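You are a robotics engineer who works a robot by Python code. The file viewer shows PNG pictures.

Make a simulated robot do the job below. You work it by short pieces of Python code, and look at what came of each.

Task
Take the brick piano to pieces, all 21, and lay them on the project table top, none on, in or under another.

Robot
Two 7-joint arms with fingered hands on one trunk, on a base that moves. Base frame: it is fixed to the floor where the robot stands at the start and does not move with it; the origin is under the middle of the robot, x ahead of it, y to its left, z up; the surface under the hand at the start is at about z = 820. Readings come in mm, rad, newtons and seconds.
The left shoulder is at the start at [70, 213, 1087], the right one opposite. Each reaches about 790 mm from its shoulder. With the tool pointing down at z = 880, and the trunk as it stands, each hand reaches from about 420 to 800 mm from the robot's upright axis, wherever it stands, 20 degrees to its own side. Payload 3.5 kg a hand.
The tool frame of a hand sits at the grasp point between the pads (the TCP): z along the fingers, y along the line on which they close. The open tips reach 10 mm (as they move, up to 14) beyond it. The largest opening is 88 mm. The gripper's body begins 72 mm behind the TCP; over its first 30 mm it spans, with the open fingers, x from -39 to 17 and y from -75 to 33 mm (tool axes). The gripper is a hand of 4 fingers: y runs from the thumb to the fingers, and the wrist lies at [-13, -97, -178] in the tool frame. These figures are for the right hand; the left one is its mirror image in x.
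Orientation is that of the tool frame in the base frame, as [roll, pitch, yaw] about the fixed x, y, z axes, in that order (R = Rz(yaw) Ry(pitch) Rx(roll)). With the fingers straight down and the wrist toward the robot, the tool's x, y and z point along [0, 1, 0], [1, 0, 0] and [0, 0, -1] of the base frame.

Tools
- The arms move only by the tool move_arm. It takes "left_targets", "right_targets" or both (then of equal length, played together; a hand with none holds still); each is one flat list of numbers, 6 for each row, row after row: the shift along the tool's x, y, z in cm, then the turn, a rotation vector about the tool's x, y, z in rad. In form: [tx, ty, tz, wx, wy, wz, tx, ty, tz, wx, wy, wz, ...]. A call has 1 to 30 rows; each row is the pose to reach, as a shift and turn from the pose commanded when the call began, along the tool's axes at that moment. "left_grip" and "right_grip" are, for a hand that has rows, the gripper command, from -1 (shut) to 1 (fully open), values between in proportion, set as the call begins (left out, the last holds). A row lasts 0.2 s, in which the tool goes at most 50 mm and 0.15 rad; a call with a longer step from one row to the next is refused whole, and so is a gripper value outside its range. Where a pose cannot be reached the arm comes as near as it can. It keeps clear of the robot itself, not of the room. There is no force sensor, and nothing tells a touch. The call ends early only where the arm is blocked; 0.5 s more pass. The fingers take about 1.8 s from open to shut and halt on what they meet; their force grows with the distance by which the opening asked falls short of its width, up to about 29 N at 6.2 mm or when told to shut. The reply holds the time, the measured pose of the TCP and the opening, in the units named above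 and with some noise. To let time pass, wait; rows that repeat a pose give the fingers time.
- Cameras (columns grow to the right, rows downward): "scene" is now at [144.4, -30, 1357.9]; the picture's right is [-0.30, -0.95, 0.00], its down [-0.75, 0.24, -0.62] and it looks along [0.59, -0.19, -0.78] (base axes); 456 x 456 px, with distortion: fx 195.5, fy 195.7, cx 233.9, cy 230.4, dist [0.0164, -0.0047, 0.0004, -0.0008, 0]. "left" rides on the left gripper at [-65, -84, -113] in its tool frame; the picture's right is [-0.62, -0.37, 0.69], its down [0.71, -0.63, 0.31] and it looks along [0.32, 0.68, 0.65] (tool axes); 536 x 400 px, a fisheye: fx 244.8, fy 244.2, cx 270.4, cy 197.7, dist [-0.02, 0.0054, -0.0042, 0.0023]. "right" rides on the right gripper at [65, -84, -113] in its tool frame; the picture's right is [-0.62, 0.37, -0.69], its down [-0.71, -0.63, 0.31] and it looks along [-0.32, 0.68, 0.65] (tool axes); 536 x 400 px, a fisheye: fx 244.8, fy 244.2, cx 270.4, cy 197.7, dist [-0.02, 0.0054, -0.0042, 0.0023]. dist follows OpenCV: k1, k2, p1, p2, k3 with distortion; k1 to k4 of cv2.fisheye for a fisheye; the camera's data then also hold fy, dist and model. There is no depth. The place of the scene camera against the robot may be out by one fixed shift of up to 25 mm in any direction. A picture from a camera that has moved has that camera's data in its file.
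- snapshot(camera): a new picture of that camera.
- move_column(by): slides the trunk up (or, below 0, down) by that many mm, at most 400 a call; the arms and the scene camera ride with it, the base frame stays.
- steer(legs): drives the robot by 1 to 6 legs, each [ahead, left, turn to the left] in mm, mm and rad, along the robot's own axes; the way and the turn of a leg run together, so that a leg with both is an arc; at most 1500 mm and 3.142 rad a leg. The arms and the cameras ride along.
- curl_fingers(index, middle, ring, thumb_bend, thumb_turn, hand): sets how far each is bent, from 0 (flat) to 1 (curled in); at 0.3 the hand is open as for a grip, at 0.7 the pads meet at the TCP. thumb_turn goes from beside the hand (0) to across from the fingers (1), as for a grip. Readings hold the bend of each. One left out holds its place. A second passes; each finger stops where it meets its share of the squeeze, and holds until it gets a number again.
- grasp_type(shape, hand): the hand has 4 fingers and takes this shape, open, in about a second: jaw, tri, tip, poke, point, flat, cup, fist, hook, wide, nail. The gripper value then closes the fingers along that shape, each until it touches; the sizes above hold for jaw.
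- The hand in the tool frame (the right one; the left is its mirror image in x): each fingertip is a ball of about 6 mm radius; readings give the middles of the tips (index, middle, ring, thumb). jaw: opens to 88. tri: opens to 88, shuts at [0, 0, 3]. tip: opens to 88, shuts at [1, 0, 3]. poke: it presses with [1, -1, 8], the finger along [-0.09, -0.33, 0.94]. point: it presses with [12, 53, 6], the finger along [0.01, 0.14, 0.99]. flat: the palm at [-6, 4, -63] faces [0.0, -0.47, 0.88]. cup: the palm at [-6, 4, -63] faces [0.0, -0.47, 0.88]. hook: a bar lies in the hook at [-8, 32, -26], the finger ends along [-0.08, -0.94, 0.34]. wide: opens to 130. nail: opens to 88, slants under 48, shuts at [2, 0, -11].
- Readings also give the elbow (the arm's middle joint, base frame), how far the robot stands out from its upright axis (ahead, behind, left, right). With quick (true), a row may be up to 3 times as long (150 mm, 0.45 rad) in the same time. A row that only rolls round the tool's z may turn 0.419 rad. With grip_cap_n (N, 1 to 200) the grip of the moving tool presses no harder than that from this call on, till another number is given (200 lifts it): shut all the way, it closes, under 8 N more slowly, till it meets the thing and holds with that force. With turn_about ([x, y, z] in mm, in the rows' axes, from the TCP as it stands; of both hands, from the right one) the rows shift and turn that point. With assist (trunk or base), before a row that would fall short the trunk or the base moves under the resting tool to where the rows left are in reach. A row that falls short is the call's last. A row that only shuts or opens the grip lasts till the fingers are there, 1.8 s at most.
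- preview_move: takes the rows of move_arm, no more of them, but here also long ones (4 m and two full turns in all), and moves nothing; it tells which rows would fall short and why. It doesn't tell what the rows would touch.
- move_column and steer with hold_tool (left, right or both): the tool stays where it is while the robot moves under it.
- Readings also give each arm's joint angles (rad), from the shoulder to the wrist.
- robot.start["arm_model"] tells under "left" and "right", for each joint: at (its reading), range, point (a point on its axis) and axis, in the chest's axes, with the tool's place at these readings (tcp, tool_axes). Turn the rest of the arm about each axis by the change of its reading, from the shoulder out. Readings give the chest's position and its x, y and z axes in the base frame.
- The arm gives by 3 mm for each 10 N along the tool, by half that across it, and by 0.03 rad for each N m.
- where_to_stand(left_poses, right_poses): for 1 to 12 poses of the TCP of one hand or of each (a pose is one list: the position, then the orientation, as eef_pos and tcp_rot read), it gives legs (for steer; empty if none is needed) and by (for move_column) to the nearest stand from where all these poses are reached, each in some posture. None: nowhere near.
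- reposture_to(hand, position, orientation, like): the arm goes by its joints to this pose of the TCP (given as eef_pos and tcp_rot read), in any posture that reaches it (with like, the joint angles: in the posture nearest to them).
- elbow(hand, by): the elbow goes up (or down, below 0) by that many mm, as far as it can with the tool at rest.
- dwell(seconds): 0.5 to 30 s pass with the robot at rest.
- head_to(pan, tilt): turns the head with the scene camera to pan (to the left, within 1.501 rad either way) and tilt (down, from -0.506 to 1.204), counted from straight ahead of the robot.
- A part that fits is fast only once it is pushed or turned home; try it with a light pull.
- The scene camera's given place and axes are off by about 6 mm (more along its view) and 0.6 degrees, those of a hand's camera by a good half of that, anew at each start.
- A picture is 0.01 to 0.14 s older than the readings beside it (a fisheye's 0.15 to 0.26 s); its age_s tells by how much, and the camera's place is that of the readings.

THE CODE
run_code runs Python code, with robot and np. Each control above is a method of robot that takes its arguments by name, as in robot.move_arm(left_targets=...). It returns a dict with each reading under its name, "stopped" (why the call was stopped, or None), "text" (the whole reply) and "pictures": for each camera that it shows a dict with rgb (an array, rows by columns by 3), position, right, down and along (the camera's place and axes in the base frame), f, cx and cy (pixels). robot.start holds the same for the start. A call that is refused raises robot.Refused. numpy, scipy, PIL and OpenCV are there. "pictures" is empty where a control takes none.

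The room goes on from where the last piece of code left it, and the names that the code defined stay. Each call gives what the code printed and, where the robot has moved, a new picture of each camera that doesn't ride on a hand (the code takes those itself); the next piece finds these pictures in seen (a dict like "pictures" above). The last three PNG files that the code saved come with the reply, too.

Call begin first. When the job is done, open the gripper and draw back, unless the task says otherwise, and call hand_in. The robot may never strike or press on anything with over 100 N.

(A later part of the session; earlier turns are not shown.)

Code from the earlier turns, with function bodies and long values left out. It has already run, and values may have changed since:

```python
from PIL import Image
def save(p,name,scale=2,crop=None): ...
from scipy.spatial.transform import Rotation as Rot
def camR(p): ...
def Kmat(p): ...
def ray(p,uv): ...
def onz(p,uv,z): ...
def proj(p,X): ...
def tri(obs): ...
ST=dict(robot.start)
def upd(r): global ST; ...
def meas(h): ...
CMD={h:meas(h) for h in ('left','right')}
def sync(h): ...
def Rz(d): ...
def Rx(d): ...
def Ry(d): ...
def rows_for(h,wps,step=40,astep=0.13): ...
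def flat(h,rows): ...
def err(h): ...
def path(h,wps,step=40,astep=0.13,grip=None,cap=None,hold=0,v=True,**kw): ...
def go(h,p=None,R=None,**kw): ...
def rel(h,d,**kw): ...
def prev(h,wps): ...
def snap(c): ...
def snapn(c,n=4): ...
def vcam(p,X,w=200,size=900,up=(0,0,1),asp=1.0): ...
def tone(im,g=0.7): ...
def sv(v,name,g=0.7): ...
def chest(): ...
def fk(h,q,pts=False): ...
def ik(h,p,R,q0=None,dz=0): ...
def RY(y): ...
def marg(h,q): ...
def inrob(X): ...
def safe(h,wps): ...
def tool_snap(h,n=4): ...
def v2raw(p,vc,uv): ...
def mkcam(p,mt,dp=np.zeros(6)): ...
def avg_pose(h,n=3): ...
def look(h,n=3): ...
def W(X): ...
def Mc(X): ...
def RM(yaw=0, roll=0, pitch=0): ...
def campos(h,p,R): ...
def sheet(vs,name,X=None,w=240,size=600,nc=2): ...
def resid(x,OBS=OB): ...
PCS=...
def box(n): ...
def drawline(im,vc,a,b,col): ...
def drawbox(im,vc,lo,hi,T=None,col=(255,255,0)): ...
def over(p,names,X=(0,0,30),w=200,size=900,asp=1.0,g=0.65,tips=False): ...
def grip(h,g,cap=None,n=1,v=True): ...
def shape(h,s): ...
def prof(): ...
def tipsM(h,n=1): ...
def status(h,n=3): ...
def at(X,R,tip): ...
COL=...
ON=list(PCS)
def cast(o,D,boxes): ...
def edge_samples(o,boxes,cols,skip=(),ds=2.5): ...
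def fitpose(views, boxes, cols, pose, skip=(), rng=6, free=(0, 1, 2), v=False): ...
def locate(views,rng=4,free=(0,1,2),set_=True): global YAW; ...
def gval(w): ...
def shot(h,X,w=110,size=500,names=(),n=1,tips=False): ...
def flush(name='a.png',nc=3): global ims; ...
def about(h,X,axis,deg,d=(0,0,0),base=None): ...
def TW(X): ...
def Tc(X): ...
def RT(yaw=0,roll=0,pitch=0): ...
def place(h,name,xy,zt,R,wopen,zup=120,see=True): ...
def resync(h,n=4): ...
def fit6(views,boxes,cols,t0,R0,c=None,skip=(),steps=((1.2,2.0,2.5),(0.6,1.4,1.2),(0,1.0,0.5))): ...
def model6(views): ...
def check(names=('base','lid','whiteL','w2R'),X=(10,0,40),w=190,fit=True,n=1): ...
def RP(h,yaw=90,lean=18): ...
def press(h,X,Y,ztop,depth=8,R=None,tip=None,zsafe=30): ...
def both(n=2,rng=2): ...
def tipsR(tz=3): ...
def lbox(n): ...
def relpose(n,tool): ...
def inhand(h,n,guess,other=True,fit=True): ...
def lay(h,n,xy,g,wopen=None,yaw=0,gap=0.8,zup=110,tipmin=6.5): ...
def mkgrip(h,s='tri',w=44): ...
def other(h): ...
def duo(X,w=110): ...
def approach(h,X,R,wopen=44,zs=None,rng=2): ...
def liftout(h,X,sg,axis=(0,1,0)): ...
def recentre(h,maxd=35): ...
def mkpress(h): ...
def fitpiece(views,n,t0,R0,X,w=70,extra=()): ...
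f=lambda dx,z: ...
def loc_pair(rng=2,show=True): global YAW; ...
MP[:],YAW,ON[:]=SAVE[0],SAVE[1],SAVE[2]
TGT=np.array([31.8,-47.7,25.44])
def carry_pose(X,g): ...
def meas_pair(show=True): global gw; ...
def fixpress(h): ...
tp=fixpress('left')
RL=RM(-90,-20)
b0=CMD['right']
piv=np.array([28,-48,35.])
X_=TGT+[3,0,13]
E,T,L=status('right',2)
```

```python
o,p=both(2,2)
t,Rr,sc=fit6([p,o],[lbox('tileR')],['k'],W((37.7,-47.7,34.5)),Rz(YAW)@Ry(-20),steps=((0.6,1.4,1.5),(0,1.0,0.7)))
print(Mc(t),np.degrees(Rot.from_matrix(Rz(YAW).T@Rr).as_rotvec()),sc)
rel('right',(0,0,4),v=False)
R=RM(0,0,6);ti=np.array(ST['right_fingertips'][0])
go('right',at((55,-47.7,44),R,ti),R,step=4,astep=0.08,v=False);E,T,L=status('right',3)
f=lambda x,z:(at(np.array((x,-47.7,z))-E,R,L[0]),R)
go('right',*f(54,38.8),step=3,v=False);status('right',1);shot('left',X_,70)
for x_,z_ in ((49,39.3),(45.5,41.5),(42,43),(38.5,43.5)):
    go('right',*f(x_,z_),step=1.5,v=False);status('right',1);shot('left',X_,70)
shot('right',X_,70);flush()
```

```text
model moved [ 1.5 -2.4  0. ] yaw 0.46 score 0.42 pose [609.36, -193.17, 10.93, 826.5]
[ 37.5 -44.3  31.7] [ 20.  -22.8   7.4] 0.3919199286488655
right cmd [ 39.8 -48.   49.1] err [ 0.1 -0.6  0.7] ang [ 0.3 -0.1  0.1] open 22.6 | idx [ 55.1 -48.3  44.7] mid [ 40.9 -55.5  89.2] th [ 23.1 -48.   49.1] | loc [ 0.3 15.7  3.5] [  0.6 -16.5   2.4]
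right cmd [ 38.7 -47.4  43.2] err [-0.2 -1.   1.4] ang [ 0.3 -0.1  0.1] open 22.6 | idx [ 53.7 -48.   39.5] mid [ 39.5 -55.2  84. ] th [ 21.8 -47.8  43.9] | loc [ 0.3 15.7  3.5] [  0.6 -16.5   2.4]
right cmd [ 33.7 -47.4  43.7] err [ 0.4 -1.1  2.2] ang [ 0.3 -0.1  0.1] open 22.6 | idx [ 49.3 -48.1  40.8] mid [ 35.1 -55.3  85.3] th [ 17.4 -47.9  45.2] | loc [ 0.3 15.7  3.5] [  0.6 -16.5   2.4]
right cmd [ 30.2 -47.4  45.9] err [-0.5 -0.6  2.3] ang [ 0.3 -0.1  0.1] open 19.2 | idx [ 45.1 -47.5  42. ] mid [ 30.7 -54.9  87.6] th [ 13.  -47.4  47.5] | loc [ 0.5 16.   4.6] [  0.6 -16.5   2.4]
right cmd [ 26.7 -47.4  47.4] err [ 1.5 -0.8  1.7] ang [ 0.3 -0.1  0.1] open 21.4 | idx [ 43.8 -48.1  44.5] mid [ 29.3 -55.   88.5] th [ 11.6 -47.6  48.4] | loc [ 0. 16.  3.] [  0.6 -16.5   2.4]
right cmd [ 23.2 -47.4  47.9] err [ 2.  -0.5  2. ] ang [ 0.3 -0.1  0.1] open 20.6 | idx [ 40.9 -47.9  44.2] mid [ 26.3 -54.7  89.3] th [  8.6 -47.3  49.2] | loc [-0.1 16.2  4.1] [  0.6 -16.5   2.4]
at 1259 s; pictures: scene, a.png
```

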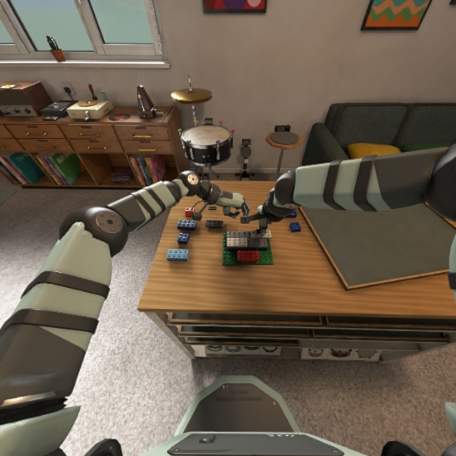

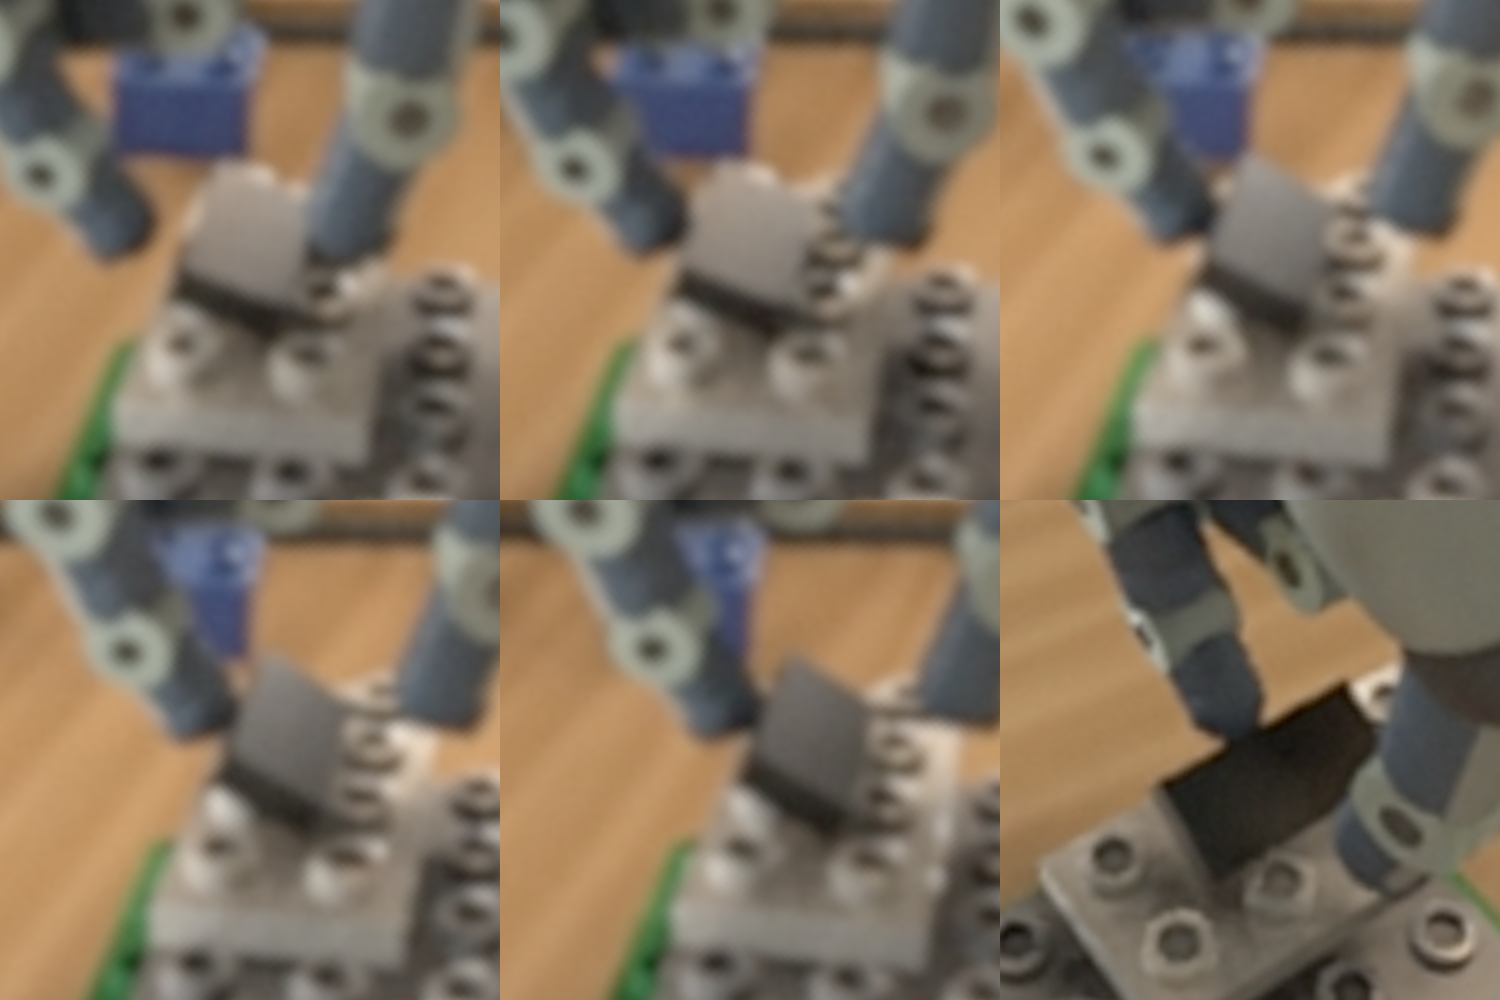

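```python
b1=CMD['right'][0].copy();X_=TGT+[-5,0,16]
for dx,dz in ((-0.8,2),(-2.2,4),(-4.5,5.5),(-7.5,6.3)):
    go('right',b1+Rz(YAW)@[dx,0,dz],step=1.2,v=False);status('right',1);shot('left',X_,70)
shot('right',X_,70);flush()
```

```text
right cmd [ 22.4 -47.4  49.9] err [ 0.6 -1.2  1.5] ang [ 0.3 -0.1  0.1] open 23.8 | idx [ 38.5 -48.6  47. ] mid [ 24.1 -55.4  90.8] th [  6.4 -48.   50.7] | loc [-0.1 15.8  2.8] [  0.6 -16.5   2.4]
right cmd [ 21.  -47.4  51.9] err [ 0.1 -1.   1.5] ang [ 0.3 -0.1  0.1] open 23.8 | idx [ 36.6 -48.5  49. ] mid [ 22.2 -55.2  92.8] th [  4.5 -47.8  52.7] | loc [-0.1 15.8  2.8] [  0.6 -16.5   2.4]
right cmd [ 18.7 -47.4  53.4] err [ 1.3 -0.6  1.2] ang [ 0.3 -0.1  0.1] open 23.8 | idx [ 35.4 -48.   50.2] mid [ 21.1 -54.8  94. ] th [  3.3 -47.4  53.9] | loc [-0.1 15.8  2.8] [  0.6 -16.5   2.4]
right cmd [ 15.7 -47.4  54.2] err [ 0.  -1.6  1.8] ang [ 0.3 -0.1  0.1] open 23.8 | idx [ 31.2 -49.1  51.6] mid [ 16.8 -55.8  95.4] th [ -0.9 -48.4  55.3] | loc [-0.1 15.8  2.8] [  0.6 -16.5   2.4]
at 1267 s; pictures: scene, a.png
```

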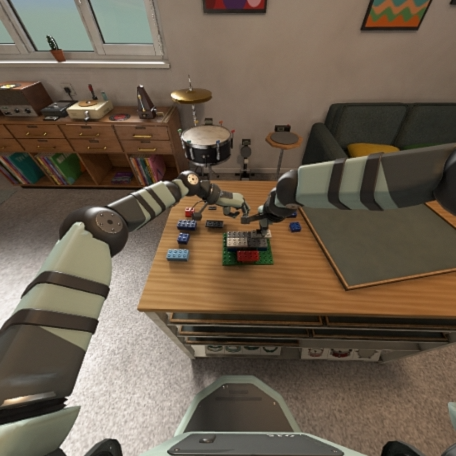

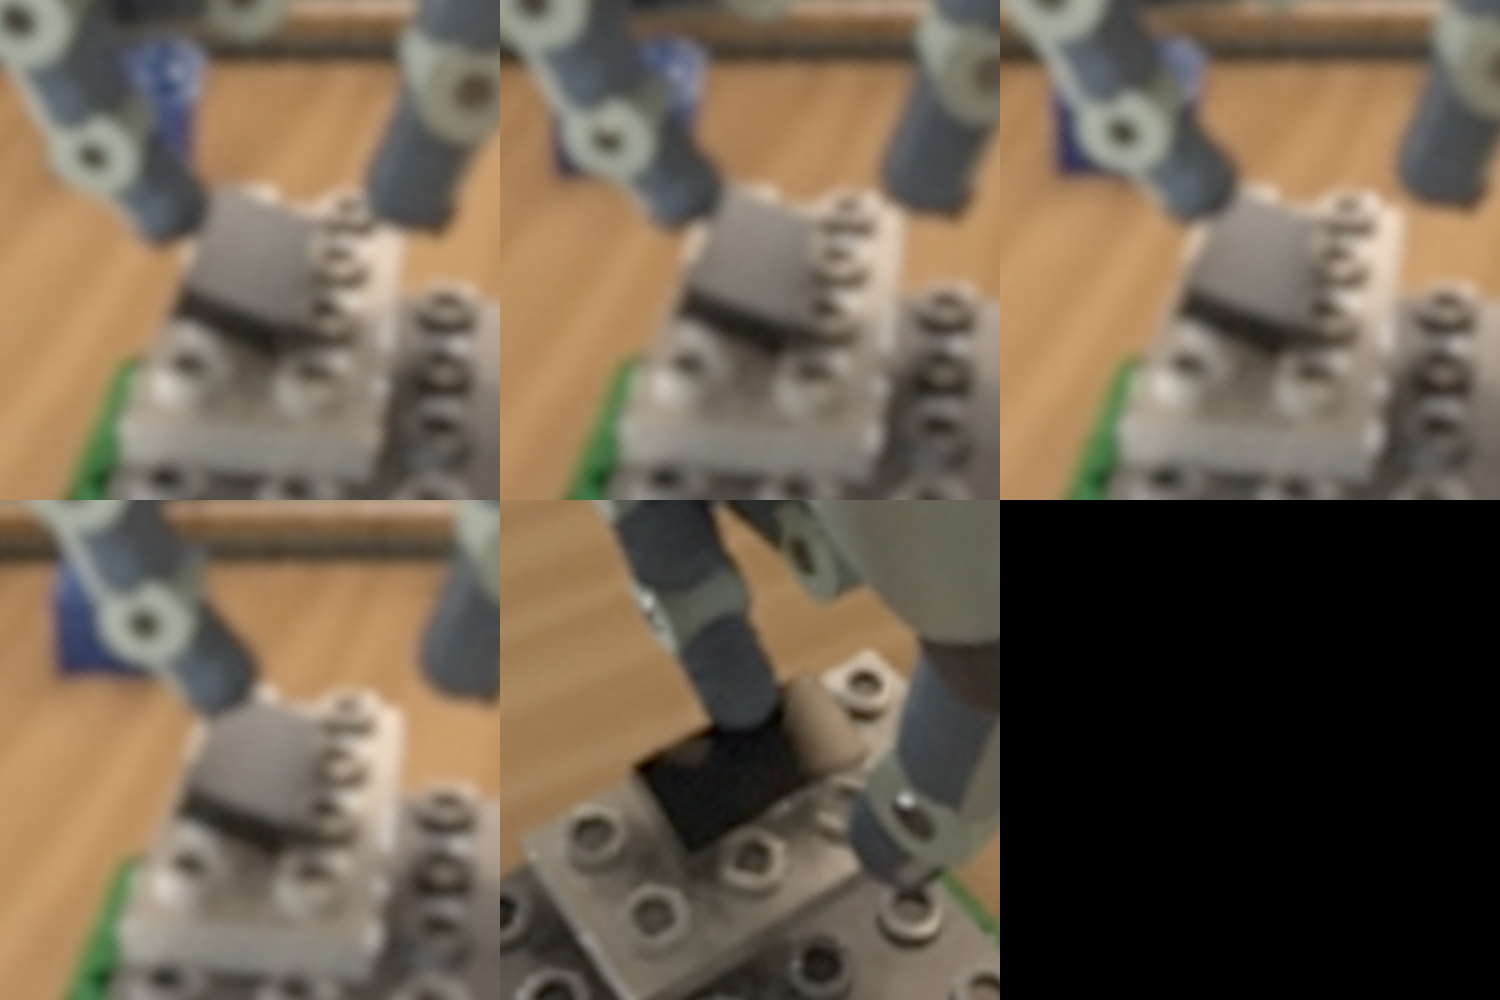

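```python
import inspect
print(meas('right') if 'meas' in globals() else None)
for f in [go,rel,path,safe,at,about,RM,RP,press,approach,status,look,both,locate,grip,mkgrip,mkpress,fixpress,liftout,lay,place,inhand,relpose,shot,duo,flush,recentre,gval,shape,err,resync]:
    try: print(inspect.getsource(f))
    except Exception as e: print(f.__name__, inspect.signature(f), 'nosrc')
```

```text
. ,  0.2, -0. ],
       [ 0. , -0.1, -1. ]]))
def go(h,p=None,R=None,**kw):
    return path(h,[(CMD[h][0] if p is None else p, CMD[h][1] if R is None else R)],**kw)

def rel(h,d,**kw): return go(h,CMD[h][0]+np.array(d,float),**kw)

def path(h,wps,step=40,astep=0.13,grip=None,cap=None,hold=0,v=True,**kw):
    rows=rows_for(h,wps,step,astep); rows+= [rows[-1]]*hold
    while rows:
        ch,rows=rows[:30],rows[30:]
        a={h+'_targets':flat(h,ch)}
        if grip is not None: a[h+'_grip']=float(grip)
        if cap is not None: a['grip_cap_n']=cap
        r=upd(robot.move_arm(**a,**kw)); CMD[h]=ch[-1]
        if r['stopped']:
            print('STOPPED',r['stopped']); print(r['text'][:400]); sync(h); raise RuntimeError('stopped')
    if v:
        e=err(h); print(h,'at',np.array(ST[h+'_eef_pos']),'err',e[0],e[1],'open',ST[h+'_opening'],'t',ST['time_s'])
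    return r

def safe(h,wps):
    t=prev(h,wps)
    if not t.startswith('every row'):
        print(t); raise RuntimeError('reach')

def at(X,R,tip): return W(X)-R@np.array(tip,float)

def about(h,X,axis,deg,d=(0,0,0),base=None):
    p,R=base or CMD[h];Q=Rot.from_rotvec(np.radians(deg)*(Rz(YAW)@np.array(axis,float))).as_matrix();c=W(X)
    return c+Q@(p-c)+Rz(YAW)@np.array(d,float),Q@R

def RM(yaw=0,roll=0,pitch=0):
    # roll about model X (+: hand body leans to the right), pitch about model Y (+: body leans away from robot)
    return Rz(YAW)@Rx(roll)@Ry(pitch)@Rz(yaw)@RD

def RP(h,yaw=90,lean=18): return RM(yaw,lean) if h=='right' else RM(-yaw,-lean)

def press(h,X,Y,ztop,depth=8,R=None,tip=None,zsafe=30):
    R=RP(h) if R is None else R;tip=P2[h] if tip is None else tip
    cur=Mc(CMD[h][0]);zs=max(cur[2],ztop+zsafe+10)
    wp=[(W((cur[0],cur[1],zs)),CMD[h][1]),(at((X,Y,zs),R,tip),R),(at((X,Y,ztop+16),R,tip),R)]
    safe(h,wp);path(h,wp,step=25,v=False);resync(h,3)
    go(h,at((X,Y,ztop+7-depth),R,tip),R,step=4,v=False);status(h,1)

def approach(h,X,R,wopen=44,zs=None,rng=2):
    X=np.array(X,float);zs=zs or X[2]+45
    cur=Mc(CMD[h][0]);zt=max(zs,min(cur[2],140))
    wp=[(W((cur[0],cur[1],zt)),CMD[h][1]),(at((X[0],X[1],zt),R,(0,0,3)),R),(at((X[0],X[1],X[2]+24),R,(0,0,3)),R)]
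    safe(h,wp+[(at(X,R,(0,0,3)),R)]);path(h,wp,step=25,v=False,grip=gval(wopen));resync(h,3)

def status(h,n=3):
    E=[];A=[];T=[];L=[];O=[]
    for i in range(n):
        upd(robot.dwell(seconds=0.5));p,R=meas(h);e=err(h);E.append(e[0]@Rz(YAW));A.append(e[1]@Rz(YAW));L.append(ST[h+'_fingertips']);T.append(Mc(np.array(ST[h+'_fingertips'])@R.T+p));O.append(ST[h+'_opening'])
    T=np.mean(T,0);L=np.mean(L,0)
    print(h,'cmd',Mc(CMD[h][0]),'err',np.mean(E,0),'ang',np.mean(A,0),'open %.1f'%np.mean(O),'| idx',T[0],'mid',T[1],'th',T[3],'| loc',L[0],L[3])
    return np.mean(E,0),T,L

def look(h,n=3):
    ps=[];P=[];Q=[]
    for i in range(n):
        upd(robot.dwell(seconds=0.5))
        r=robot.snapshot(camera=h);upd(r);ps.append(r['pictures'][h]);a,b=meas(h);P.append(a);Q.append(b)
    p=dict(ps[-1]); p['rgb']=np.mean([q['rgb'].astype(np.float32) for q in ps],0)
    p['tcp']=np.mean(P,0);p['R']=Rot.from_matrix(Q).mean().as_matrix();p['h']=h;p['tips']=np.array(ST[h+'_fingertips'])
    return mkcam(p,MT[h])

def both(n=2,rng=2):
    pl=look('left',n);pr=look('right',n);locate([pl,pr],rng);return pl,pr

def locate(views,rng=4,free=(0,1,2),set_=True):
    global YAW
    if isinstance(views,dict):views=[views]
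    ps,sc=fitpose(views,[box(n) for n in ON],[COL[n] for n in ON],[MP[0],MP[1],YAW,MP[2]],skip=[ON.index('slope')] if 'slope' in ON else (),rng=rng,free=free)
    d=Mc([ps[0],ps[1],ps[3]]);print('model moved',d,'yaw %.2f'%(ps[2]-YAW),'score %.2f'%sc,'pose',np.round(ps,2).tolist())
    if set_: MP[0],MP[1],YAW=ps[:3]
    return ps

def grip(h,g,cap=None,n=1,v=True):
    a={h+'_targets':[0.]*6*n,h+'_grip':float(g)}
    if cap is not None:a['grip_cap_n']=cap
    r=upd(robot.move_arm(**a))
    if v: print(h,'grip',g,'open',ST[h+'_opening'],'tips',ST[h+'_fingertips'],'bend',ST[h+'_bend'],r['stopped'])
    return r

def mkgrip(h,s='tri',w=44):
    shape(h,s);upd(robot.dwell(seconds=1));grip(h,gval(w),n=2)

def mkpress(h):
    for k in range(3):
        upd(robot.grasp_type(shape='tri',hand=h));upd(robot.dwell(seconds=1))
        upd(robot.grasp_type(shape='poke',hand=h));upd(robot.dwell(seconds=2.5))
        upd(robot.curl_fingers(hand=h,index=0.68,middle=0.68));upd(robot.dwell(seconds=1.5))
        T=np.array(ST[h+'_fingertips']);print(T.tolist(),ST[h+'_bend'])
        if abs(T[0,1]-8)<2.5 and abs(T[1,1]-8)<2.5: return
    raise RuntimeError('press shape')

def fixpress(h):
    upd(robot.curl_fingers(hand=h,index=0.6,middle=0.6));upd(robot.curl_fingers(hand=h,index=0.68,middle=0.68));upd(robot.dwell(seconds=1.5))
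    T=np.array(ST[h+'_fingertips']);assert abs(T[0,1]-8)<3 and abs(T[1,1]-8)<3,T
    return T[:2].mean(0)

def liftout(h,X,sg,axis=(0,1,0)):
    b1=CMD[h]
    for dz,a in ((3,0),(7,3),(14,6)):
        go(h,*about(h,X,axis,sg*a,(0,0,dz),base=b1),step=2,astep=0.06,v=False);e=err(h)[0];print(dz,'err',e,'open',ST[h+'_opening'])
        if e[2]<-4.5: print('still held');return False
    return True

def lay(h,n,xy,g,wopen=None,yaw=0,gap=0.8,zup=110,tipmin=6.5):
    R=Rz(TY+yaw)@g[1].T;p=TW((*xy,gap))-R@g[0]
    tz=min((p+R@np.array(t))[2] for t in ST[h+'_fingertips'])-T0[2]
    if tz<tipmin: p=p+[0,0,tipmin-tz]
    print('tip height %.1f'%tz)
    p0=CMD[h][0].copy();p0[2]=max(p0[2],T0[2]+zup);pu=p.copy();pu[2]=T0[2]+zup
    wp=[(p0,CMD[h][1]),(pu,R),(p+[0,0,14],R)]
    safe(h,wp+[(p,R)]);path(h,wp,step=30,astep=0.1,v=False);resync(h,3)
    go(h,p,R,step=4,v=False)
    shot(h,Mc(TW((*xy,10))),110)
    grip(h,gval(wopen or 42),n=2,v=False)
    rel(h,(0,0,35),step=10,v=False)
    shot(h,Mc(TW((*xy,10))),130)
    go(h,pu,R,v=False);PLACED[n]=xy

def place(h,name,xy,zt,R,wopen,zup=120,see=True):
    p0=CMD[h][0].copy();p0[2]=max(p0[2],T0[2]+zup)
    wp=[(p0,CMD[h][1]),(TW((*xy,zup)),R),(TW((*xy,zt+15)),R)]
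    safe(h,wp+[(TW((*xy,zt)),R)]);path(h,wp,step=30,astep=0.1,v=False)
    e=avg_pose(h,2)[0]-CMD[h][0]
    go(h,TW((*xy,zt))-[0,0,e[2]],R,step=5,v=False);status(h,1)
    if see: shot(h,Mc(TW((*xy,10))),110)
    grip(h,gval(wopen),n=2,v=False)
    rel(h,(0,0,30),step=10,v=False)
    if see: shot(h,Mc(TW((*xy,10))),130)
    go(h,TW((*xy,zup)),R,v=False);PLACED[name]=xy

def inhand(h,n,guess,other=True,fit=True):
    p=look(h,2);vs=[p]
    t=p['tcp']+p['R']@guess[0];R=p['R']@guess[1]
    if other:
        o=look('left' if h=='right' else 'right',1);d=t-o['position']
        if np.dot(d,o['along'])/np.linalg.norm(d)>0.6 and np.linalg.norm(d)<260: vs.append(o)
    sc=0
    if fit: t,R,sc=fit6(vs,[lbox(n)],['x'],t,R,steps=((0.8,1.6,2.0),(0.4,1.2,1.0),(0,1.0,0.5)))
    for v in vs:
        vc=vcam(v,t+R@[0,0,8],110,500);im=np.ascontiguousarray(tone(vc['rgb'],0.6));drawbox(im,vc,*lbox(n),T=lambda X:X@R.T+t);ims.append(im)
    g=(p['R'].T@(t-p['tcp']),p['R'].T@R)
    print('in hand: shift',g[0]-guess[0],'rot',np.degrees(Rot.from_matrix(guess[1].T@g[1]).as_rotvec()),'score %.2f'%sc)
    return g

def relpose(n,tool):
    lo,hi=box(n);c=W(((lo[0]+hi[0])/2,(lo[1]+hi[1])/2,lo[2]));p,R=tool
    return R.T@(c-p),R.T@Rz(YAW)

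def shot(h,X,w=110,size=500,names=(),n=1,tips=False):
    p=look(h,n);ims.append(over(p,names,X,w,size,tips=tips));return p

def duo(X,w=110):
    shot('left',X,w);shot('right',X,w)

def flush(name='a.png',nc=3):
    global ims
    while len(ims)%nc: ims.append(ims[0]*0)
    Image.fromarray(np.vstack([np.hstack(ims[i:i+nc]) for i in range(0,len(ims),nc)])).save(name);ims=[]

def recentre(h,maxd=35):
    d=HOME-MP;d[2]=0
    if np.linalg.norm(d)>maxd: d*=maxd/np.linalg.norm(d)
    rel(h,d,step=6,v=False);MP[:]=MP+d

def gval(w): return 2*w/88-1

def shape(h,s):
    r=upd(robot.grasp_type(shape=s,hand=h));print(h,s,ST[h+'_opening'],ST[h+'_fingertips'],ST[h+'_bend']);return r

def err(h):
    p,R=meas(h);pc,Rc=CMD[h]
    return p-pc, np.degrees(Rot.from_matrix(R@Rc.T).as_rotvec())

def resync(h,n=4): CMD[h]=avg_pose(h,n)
at 1267 s; pictures: none, as the robot has not moved
```

```python
ims=[]
rel('right',(0,0,25),step=8)
pl,pr=both(2,8)
for p in (pl,pr):
    ims.append(over(p,ON,(20,-20,25),200,700,tips=False))
flush('a.png',2)
for p in (pl,pr):
    ims.append(over(p,(),(30,-45,30),110,700,tips=False))
flush('b.png',2)
r=robot.snapshot(camera='scene');Image.fromarray(r['pictures']['scene']['rgb']).resize((912,912),Image.LANCZOS).save('c.png')
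print(ON);print({k:PCS[k] for k in PCS})
```

```text
right at [ 634.6 -238.   908.3] err [ 0.8 -1.3  2.6] [ 0.4 -0.1  0.1] open 23.8 t 1267.9
model moved [-5.9  1.3  0. ] yaw -2.32 score 0.44 pose [603.3, -193.07, 8.62, 826.5]
['base', 'brown', 'seat', 'legFL', 'legBL', 'legFR', 'legBR', 'pedal', 'greyL', 'greyR', 'whiteL']
{'base': (0, 8, 0, 10, -1, 1, 1), 'brown': (0, 2, 4, 2, 0, 3, 1), 'seat': (0, 2, 3, 4, 3, 1, 1), 'legFL': (3, 2, 1, 2, 0, 3, 1), 'legBL': (5, 2, 1, 2, 0, 3, 1), 'legFR': (3, 2, 7, 2, 0, 3, 1), 'legBR': (5, 2, 7, 2, 0, 3, 1), 'pedal': (4, 1, 4, 2, 0, 1, 0), 'greyL': (3, 4, 1, 4, 3, 1, 1), 'greyR': (3, 4, 5, 4, 3, 1, 1), 'whiteL': (3, 2, 1, 4, 4, 1, 1), 'whiteR': (3, 2, 5, 4, 4, 1, 1), 'tileL': (4, 1, 2, 2, 5, 1, 0), 'tileR': (4, 1, 6, 2, 5, 1, 0), 'w1L': (5, 2, 1, 2, 4, 3, 1), 'w1M': (5, 2, 3, 4, 4, 3, 1), 'w1R': (5, 2, 7, 2, 4, 3, 1), 'w2L': (5, 2, 1, 4, 7, 3, 1), 'w2R': (5, 2, 5, 4, 7, 3, 1), 'lid': (5, 2, 3, 4, 10, 1, 1), 'slope': (5, 2, 1, 2, 10, 3, 0)}
at 1270 s; pictures: scene, a.png, b.png, c.png
```

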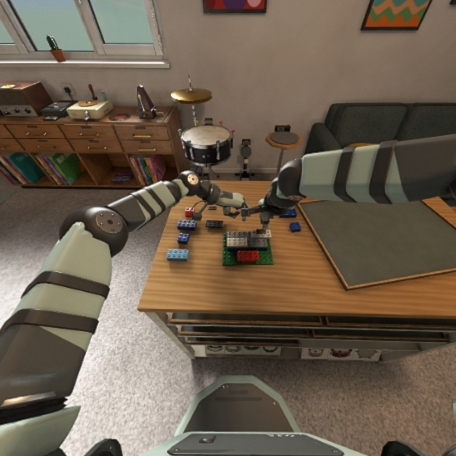

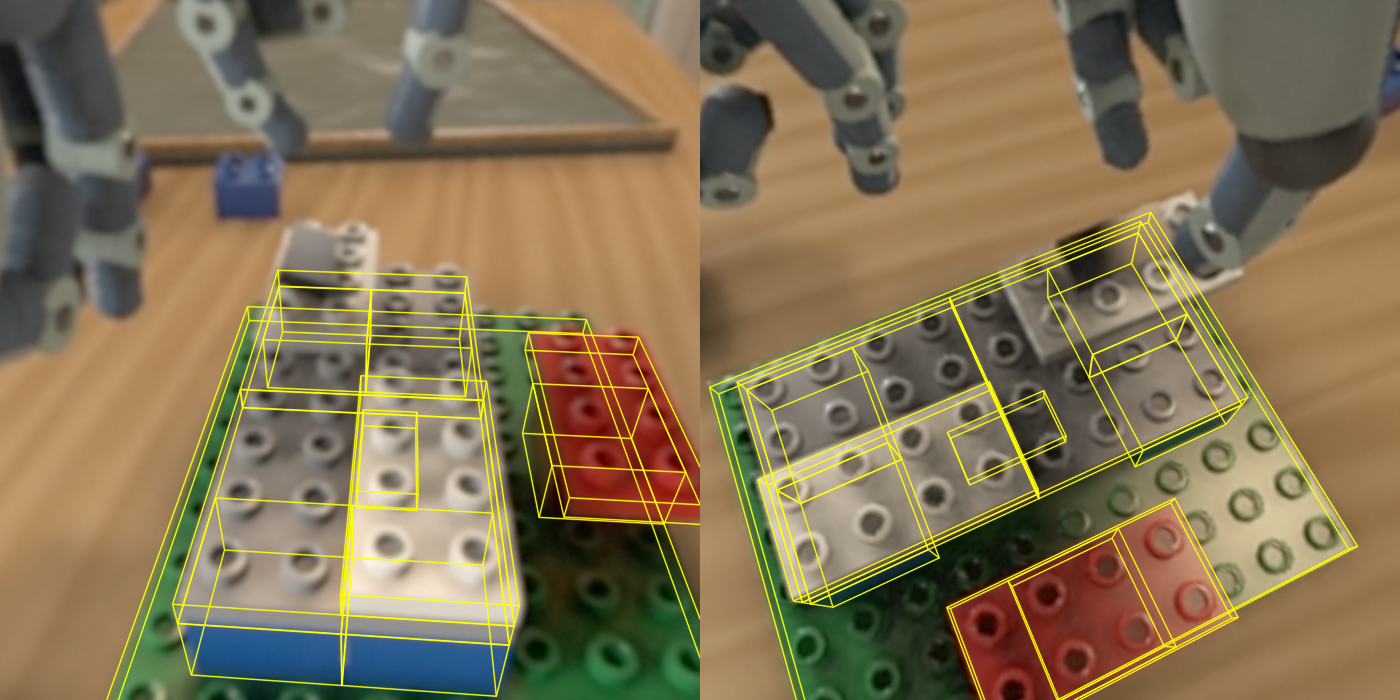

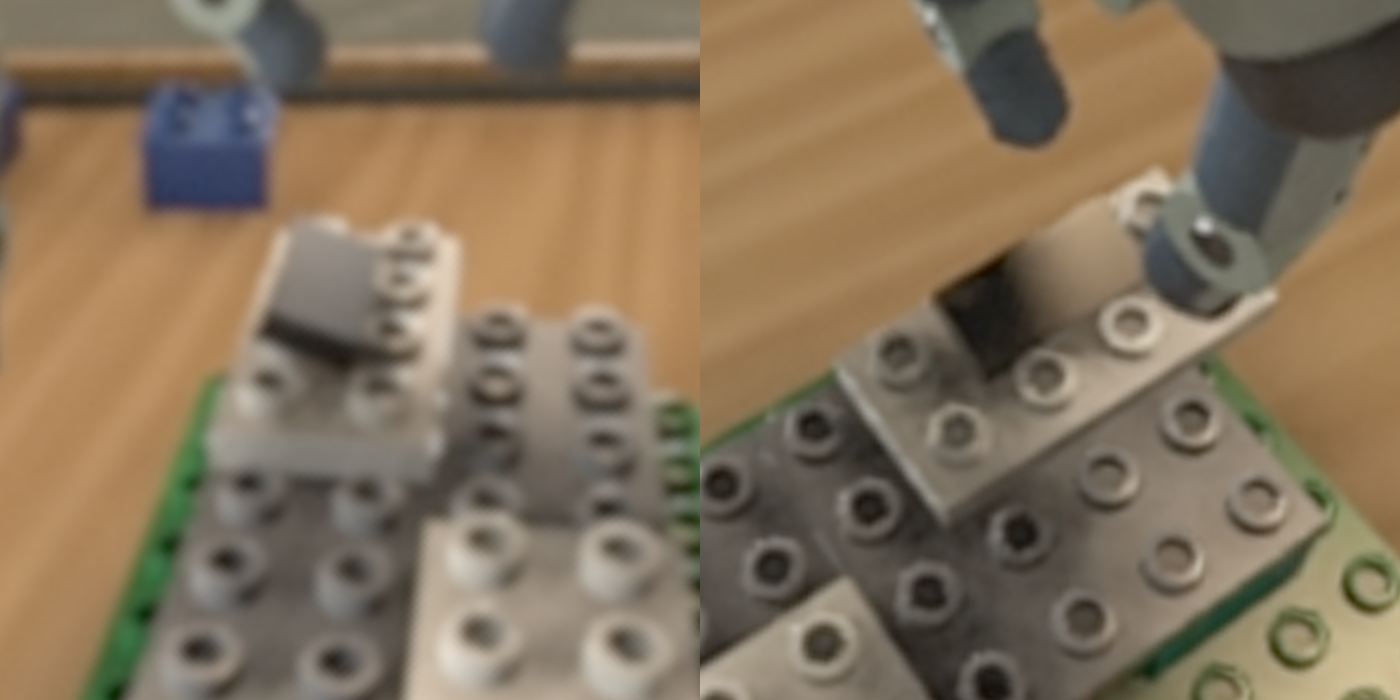

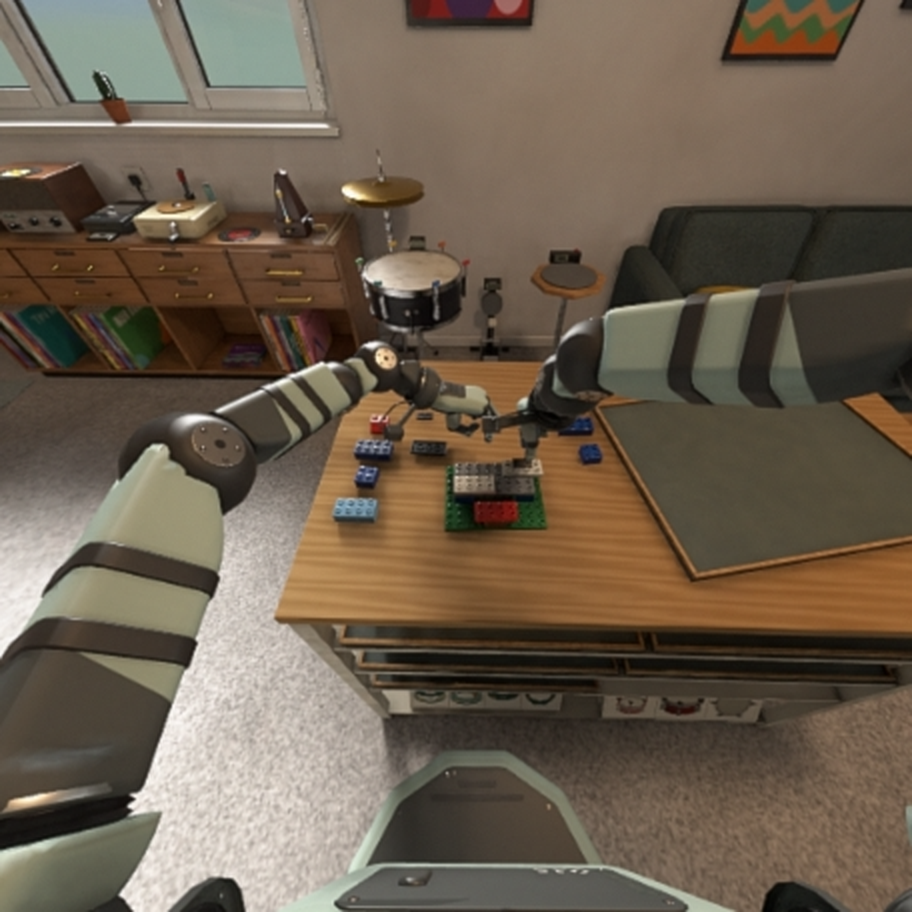

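```python
ims=[]
print(Mc(CMD['right'][0]))
go('right',W((30,-47,75)),RM(0,0,0),step=10)
shape('right','nail');upd(robot.dwell(seconds=1))
for w in (48,36,28,20,14,8):
    grip('right',gval(w),n=2)
    p=look('left',1);T=np.array(ST['right_fingertips']);pp,R=meas('right')
    ims.append(over(p,(),Mc(pp+R@[0,0,-8]),90,450,tips=False))
flush('a.png',3)
grip('right',gval(30),n=2)
```

```text
[ 23.6 -47.7  79.2]
right at [ 641.1 -236.6  904.3] err [ 1.1 -1.6  2.8] [0.4 0.  0.2] open 23.8 t 1270.5
right nail 83.1 [[0.6, 49.4, 1.7], [-6.6, -3.0, -39.3], [-21.2, -5.9, -47.0], [0.0, -49.7, 1.4]] [0.31, 0.93, 0.95, 0.34, 0.97]
right grip 0.09090909090909083 open 48.6 tips [[0.5, 28.8, -9.9], [-7.0, -3.0, -39.7], [-21.1, -5.4, -45.9], [0.1, -30.5, -10.9]] bend [0.55, 0.93, 0.95, 0.38, 1.0] None
right grip -0.18181818181818177 open 35.6 tips [[1.7, 23.7, -10.4], [-6.8, -3.3, -40.2], [-21.4, -5.7, -47.4], [0.7, -25.1, -10.4]] bend [0.63, 0.93, 0.95, 0.42, 1.0] None
right grip -0.36363636363636365 open 27.7 tips [[2.1, 19.9, -10.1], [-6.8, -3.3, -40.2], [-21.4, -5.7, -47.4], [1.1, -19.9, -11.4]] bend [0.68, 0.93, 0.95, 0.5, 1.0] None
right grip -0.5454545454545454 open 18.5 tips [[1.6, 15.8, -9.7], [-7.3, -2.6, -40.0], [-21.4, -5.7, -47.4], [2.5, -15.7, -10.5]] bend [0.71, 0.93, 0.95, 0.5, 1.0] None
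right grip -0.6818181818181819 open 12.2 tips [[3.7, 12.3, -11.4], [-6.7, -3.2, -40.4], [-21.8, -5.9, -46.9], [2.1, -12.7, -12.4]] bend [0.73, 0.93, 0.95, 0.5, 1.0] None
right grip -0.8181818181818181 open 7.1 tips [[2.2, 9.7, -8.8], [-6.7, -3.2, -40.4], [-21.8, -5.9, -46.9], [1.9, -10.1, -12.2]] bend [0.74, 0.93, 0.95, 0.5, 1.0] None
right grip -0.31818181818181823 open 29.4 tips [[1.9, 21.1, -9.5], [-6.7, -3.2, -40.4], [-21.8, -5.9, -46.9], [2.0, -22.6, -10.9]] bend [0.66, 0.93, 0.95, 0.48, 1.0] None
at 1284 s; pictures: scene, a.png
```

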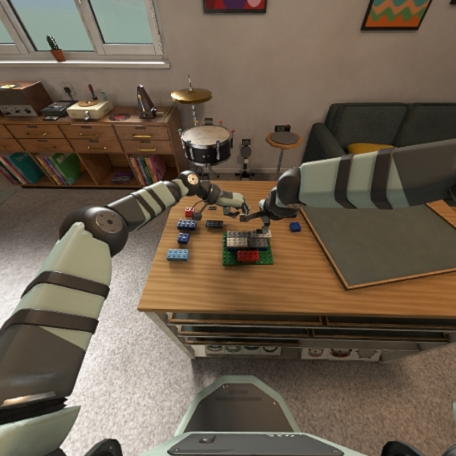

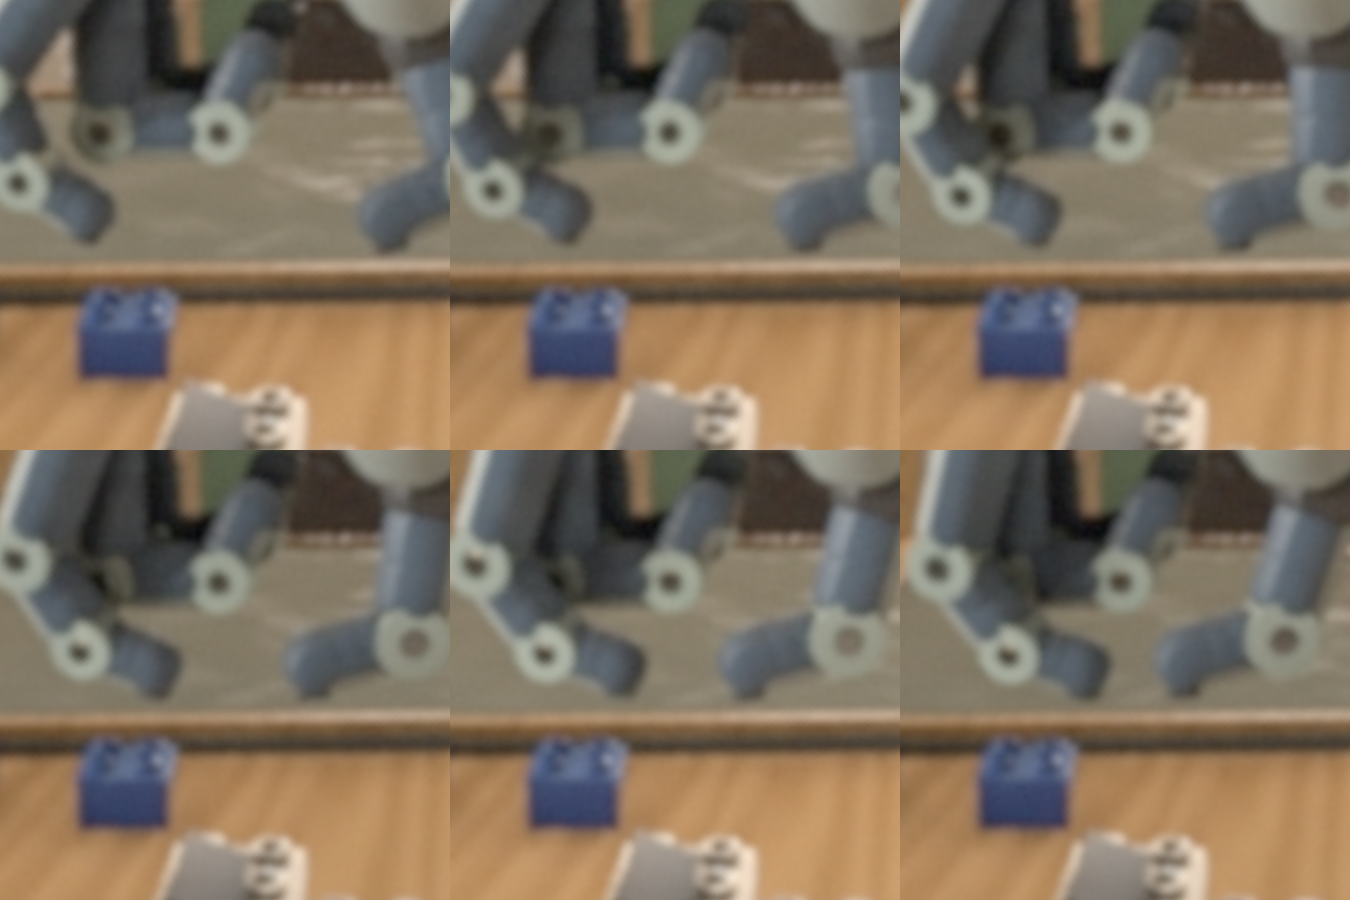

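```python
ims=[]
PCS['whiteR']=(5,2,6,4,4,1,1);ON.append('whiteR');print(box('whiteR'),COL['whiteR'])
grip('right',gval(38),n=2)
Rn=RM(90,0,0)
TN=np.array([1.5,0,-10.3])
wp=[(at((41,-47.7,75),Rn,TN),Rn),(at((41,-47.7,56),Rn,TN),Rn)]
safe('right',wp);path('right',wp,step=15);resync('right',3)
pl,pr=both(2,2)
status('right',2)
tt=W((37.7,-47.7,34.5));Rt=Rz(YAW)@Ry(-20)
for p in (pl,pr):
    vc=vcam(p,W((36,-47.7,42)),90,700);im=np.ascontiguousarray(tone(vc['rgb'],0.7));drawbox(im,vc,*lbox('tileR'),T=lambda X:X@Rt.T+tt);drawbox(im,vc,*box('whiteR'));ims.append(im)
flush('a.png',2)
```

```text
(array([ 15.9, -79.5,  25.4]), array([ 47.7, -15.9,  31.8])) w
right grip -0.13636363636363635 open 37.5 tips [[0.9, 25.4, -9.5], [-6.7, -3.2, -40.4], [-21.8, -5.9, -46.9], [1.1, -25.8, -10.6]] bend [0.61, 0.93, 0.95, 0.4, 1.0] None
right at [ 652.5 -235.8  873.3] err [ 0.  -1.9  1.1] [ 0.3 -0.1 -0.1] open 37.5 t 1288.3
model moved [-0.8 -0.9  0. ] yaw -0.48 score 0.49 pose [602.65, -194.03, 8.13, 826.5]
right cmd [ 43.9 -48.4  47. ] err [ 0. -0.  0.] ang [ 0. -0.  0.] open 37.5 | idx [ 42.9 -23.   56.6] mid [ 50.6 -51.7  87.4] th [ 43.  -74.2  57.5] | loc [ 0.9 25.4 -9.5] [  1.1 -25.8 -10.6]
at 1293 s; pictures: scene, a.png
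```

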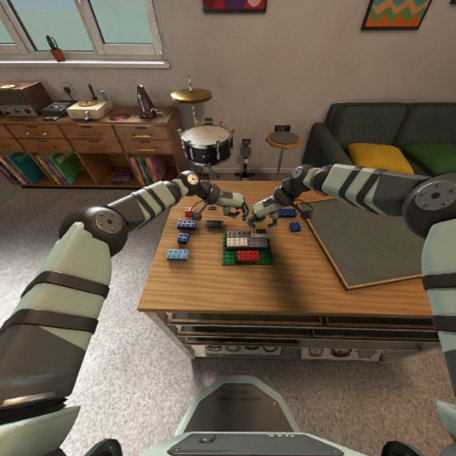

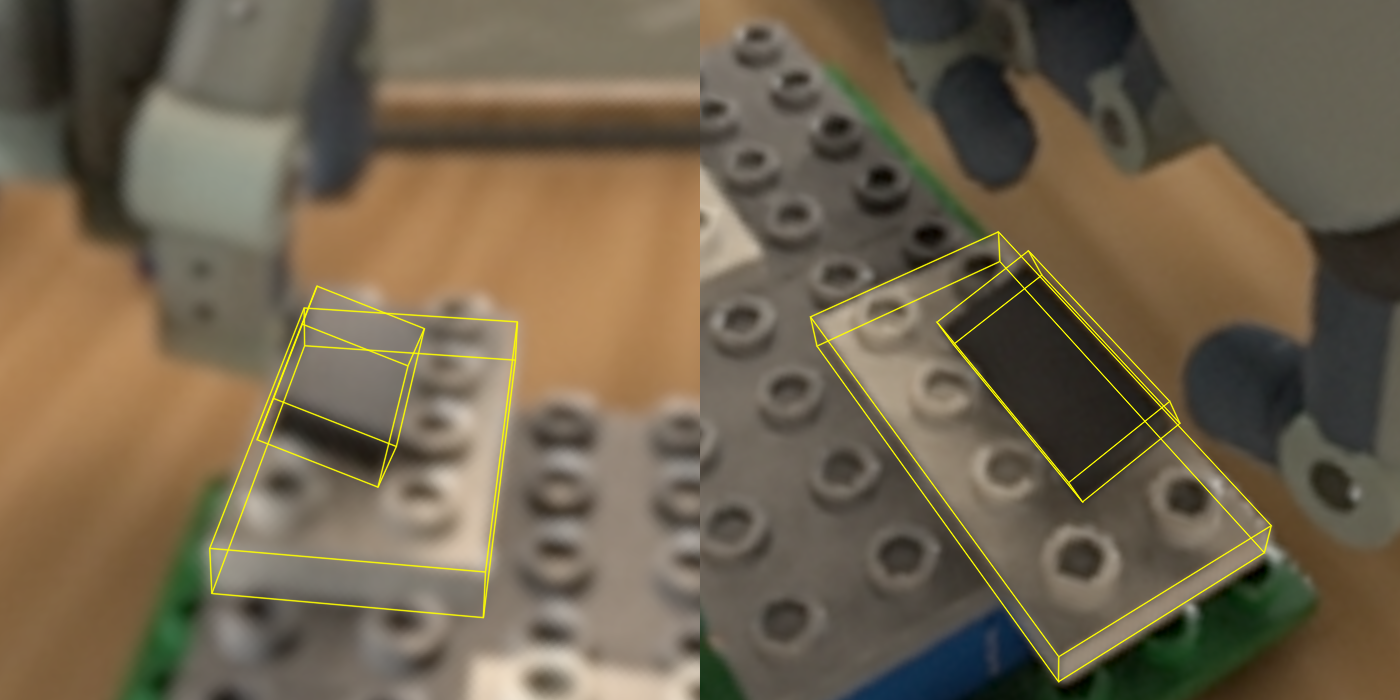

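```python
ims=[]
TN=np.array([1.0,-0.2,-10.05])
for z in (45,42.5,41,40):
    go('right',at((40.2,-47.5,z),Rn,TN),Rn,step=4,v=False);status('right',2)
duo((38,-47.7,40),90);flush('a.png',2)
```

```text
right cmd [ 41.2 -47.3  35. ] err [1.3 0.8 0.2] ang [ 0.3 -0.2 -0.1] open 37.5 | idx [ 41.4 -21.1  44.8] mid [ 49.1 -49.8  75.6] th [ 41.5 -72.3  45.7] | loc [ 0.9 25.4 -9.5] [  1.1 -25.8 -10.6]
right cmd [ 41.2 -47.3  32.5] err [0.7 1.  0.1] ang [ 0.3 -0.2 -0.1] open 37.5 | idx [ 40.8 -21.   42.2] mid [ 48.5 -49.7  73. ] th [ 40.9 -72.2  43. ] | loc [ 0.9 25.4 -9.5] [  1.1 -25.8 -10.6]
right cmd [ 41.2 -47.3  31. ] err [-0.1  0.1  1.6] ang [-0.2  0.3  0.1] open 38.7 | idx [ 40.  -22.8  43.1] mid [ 48.  -50.2  73. ] th [ 40.8 -73.2  43.5] | loc [  0.9  24.4 -10.6] [  0.6 -26.  -10.8]
right cmd [ 41.2 -47.3  30. ] err [-0.4  1.2  1.8] ang [-0.   0.2  0.2] open 38.4 | idx [ 39.6 -21.7  42.4] mid [ 47.6 -49.2  72.2] th [ 40.1 -72.   42.6] | loc [  0.9  24.4 -10.6] [  1.  -25.9 -10.8]
at 1301 s; pictures: scene, a.png
```

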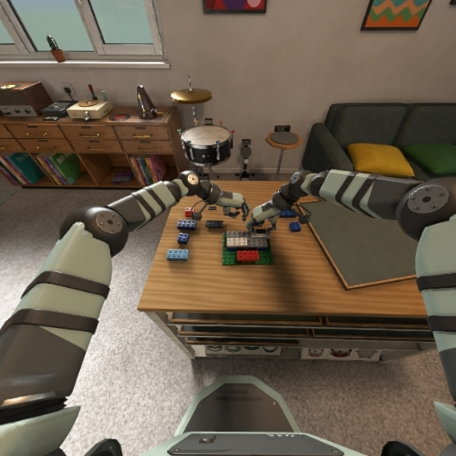

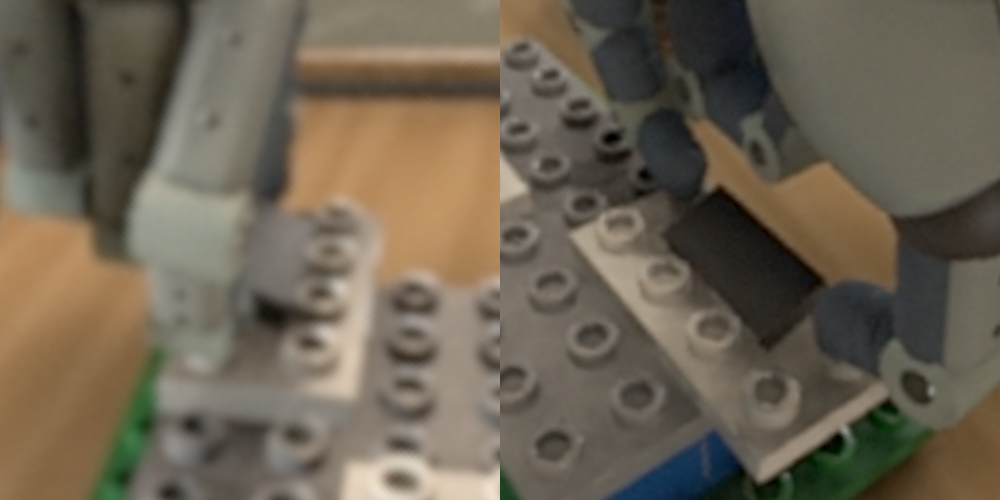

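```python
ims=[]
go('right',at((41.0,-47.9,41.0),Rn,TN),Rn,step=4,v=False)
grip('right',-1,cap=5,n=1);status('right',2)
duo((38,-47.7,40),90)
rel('right',(0,0,8),step=4,v=False);status('right',1)
duo((38,-47.7,44),90);flush('a.png',2)
```

```text
right grip -1 open 27.8 tips [[1.4, 19.0, -10.5], [-7.3, -3.0, -44.0], [-21.4, -6.0, -49.7], [1.1, -20.7, -12.1]] bend [0.7, 0.96, 0.98, 0.49, 1.0] None
right cmd [ 42.  -47.7  31. ] err [0.1 0.5 0.3] ang [-0.3  0.3  0.2] open 27.4 | idx [ 40.5 -28.2  41.7] mid [ 49.2 -50.   78.3] th [ 40.7 -67.5  42.3] | loc [  1.4  19.  -10.5] [  1.7 -20.3 -10.9]
right cmd [ 42.  -47.7  39. ] err [-1.2  1.7 -1.2] ang [-0.2  0.3  0.2] open 26.2 | idx [ 38.4 -27.9  48.1] mid [ 48.  -48.6  85.6] th [ 39.3 -66.3  48.8] | loc [  2.2  18.1 -10.4] [  1.7 -20.3 -10.9]
at 1307 s; pictures: scene, a.png
```

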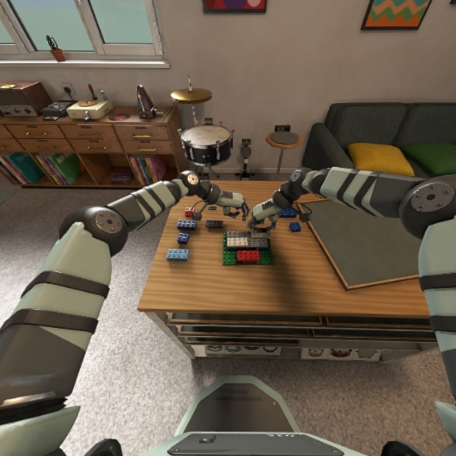

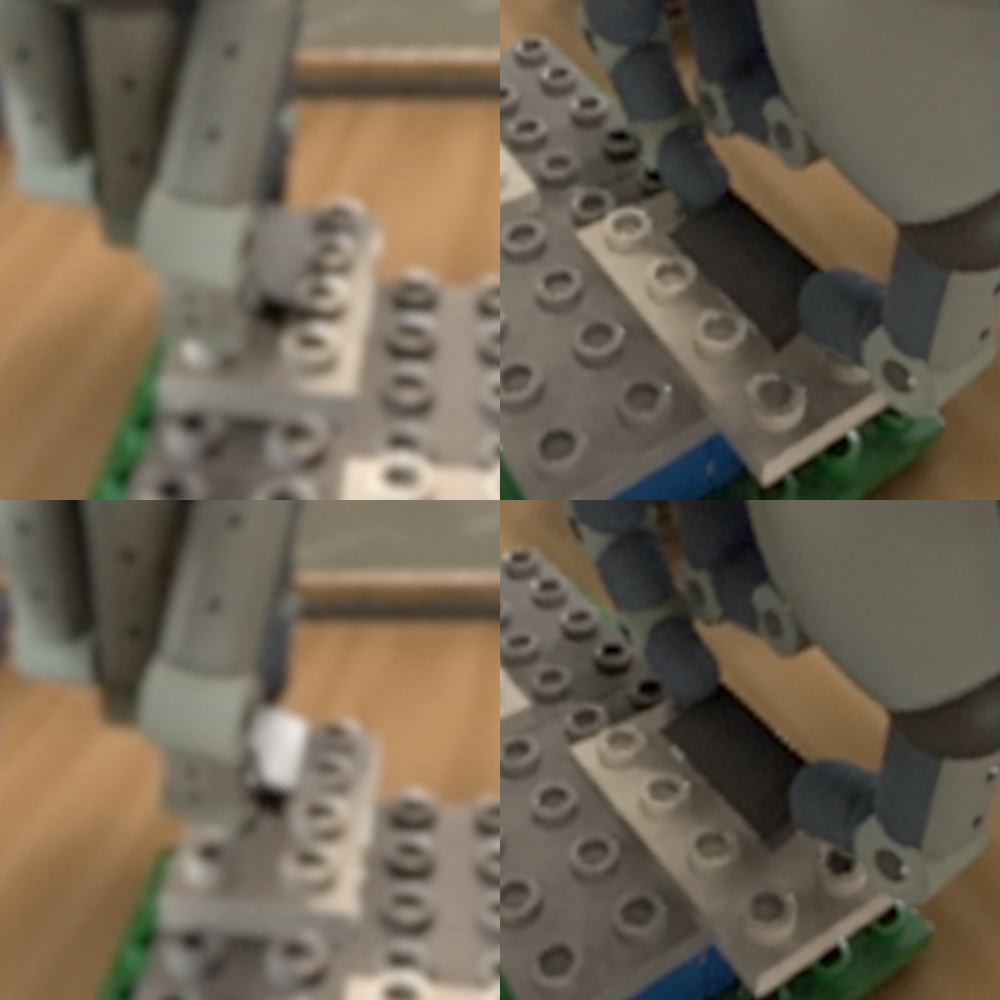

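```python
ims=[]
rel('right',(0,0,9),step=4,v=False);status('right',1)
duo((38,-47.7,50),90);flush('a.png',2)
```

```text
right cmd [ 42.  -47.7  48. ] err [ 0.1  1.8 -2.1] ang [-0.2  0.3  0.2] open 26.2 | idx [ 39.7 -27.8  56.2] mid [ 49.4 -48.5  93.7] th [ 40.7 -66.2  56.9] | loc [  2.2  18.1 -10.4] [  1.7 -20.3 -10.9]
at 1310 s; pictures: scene, a.png
```

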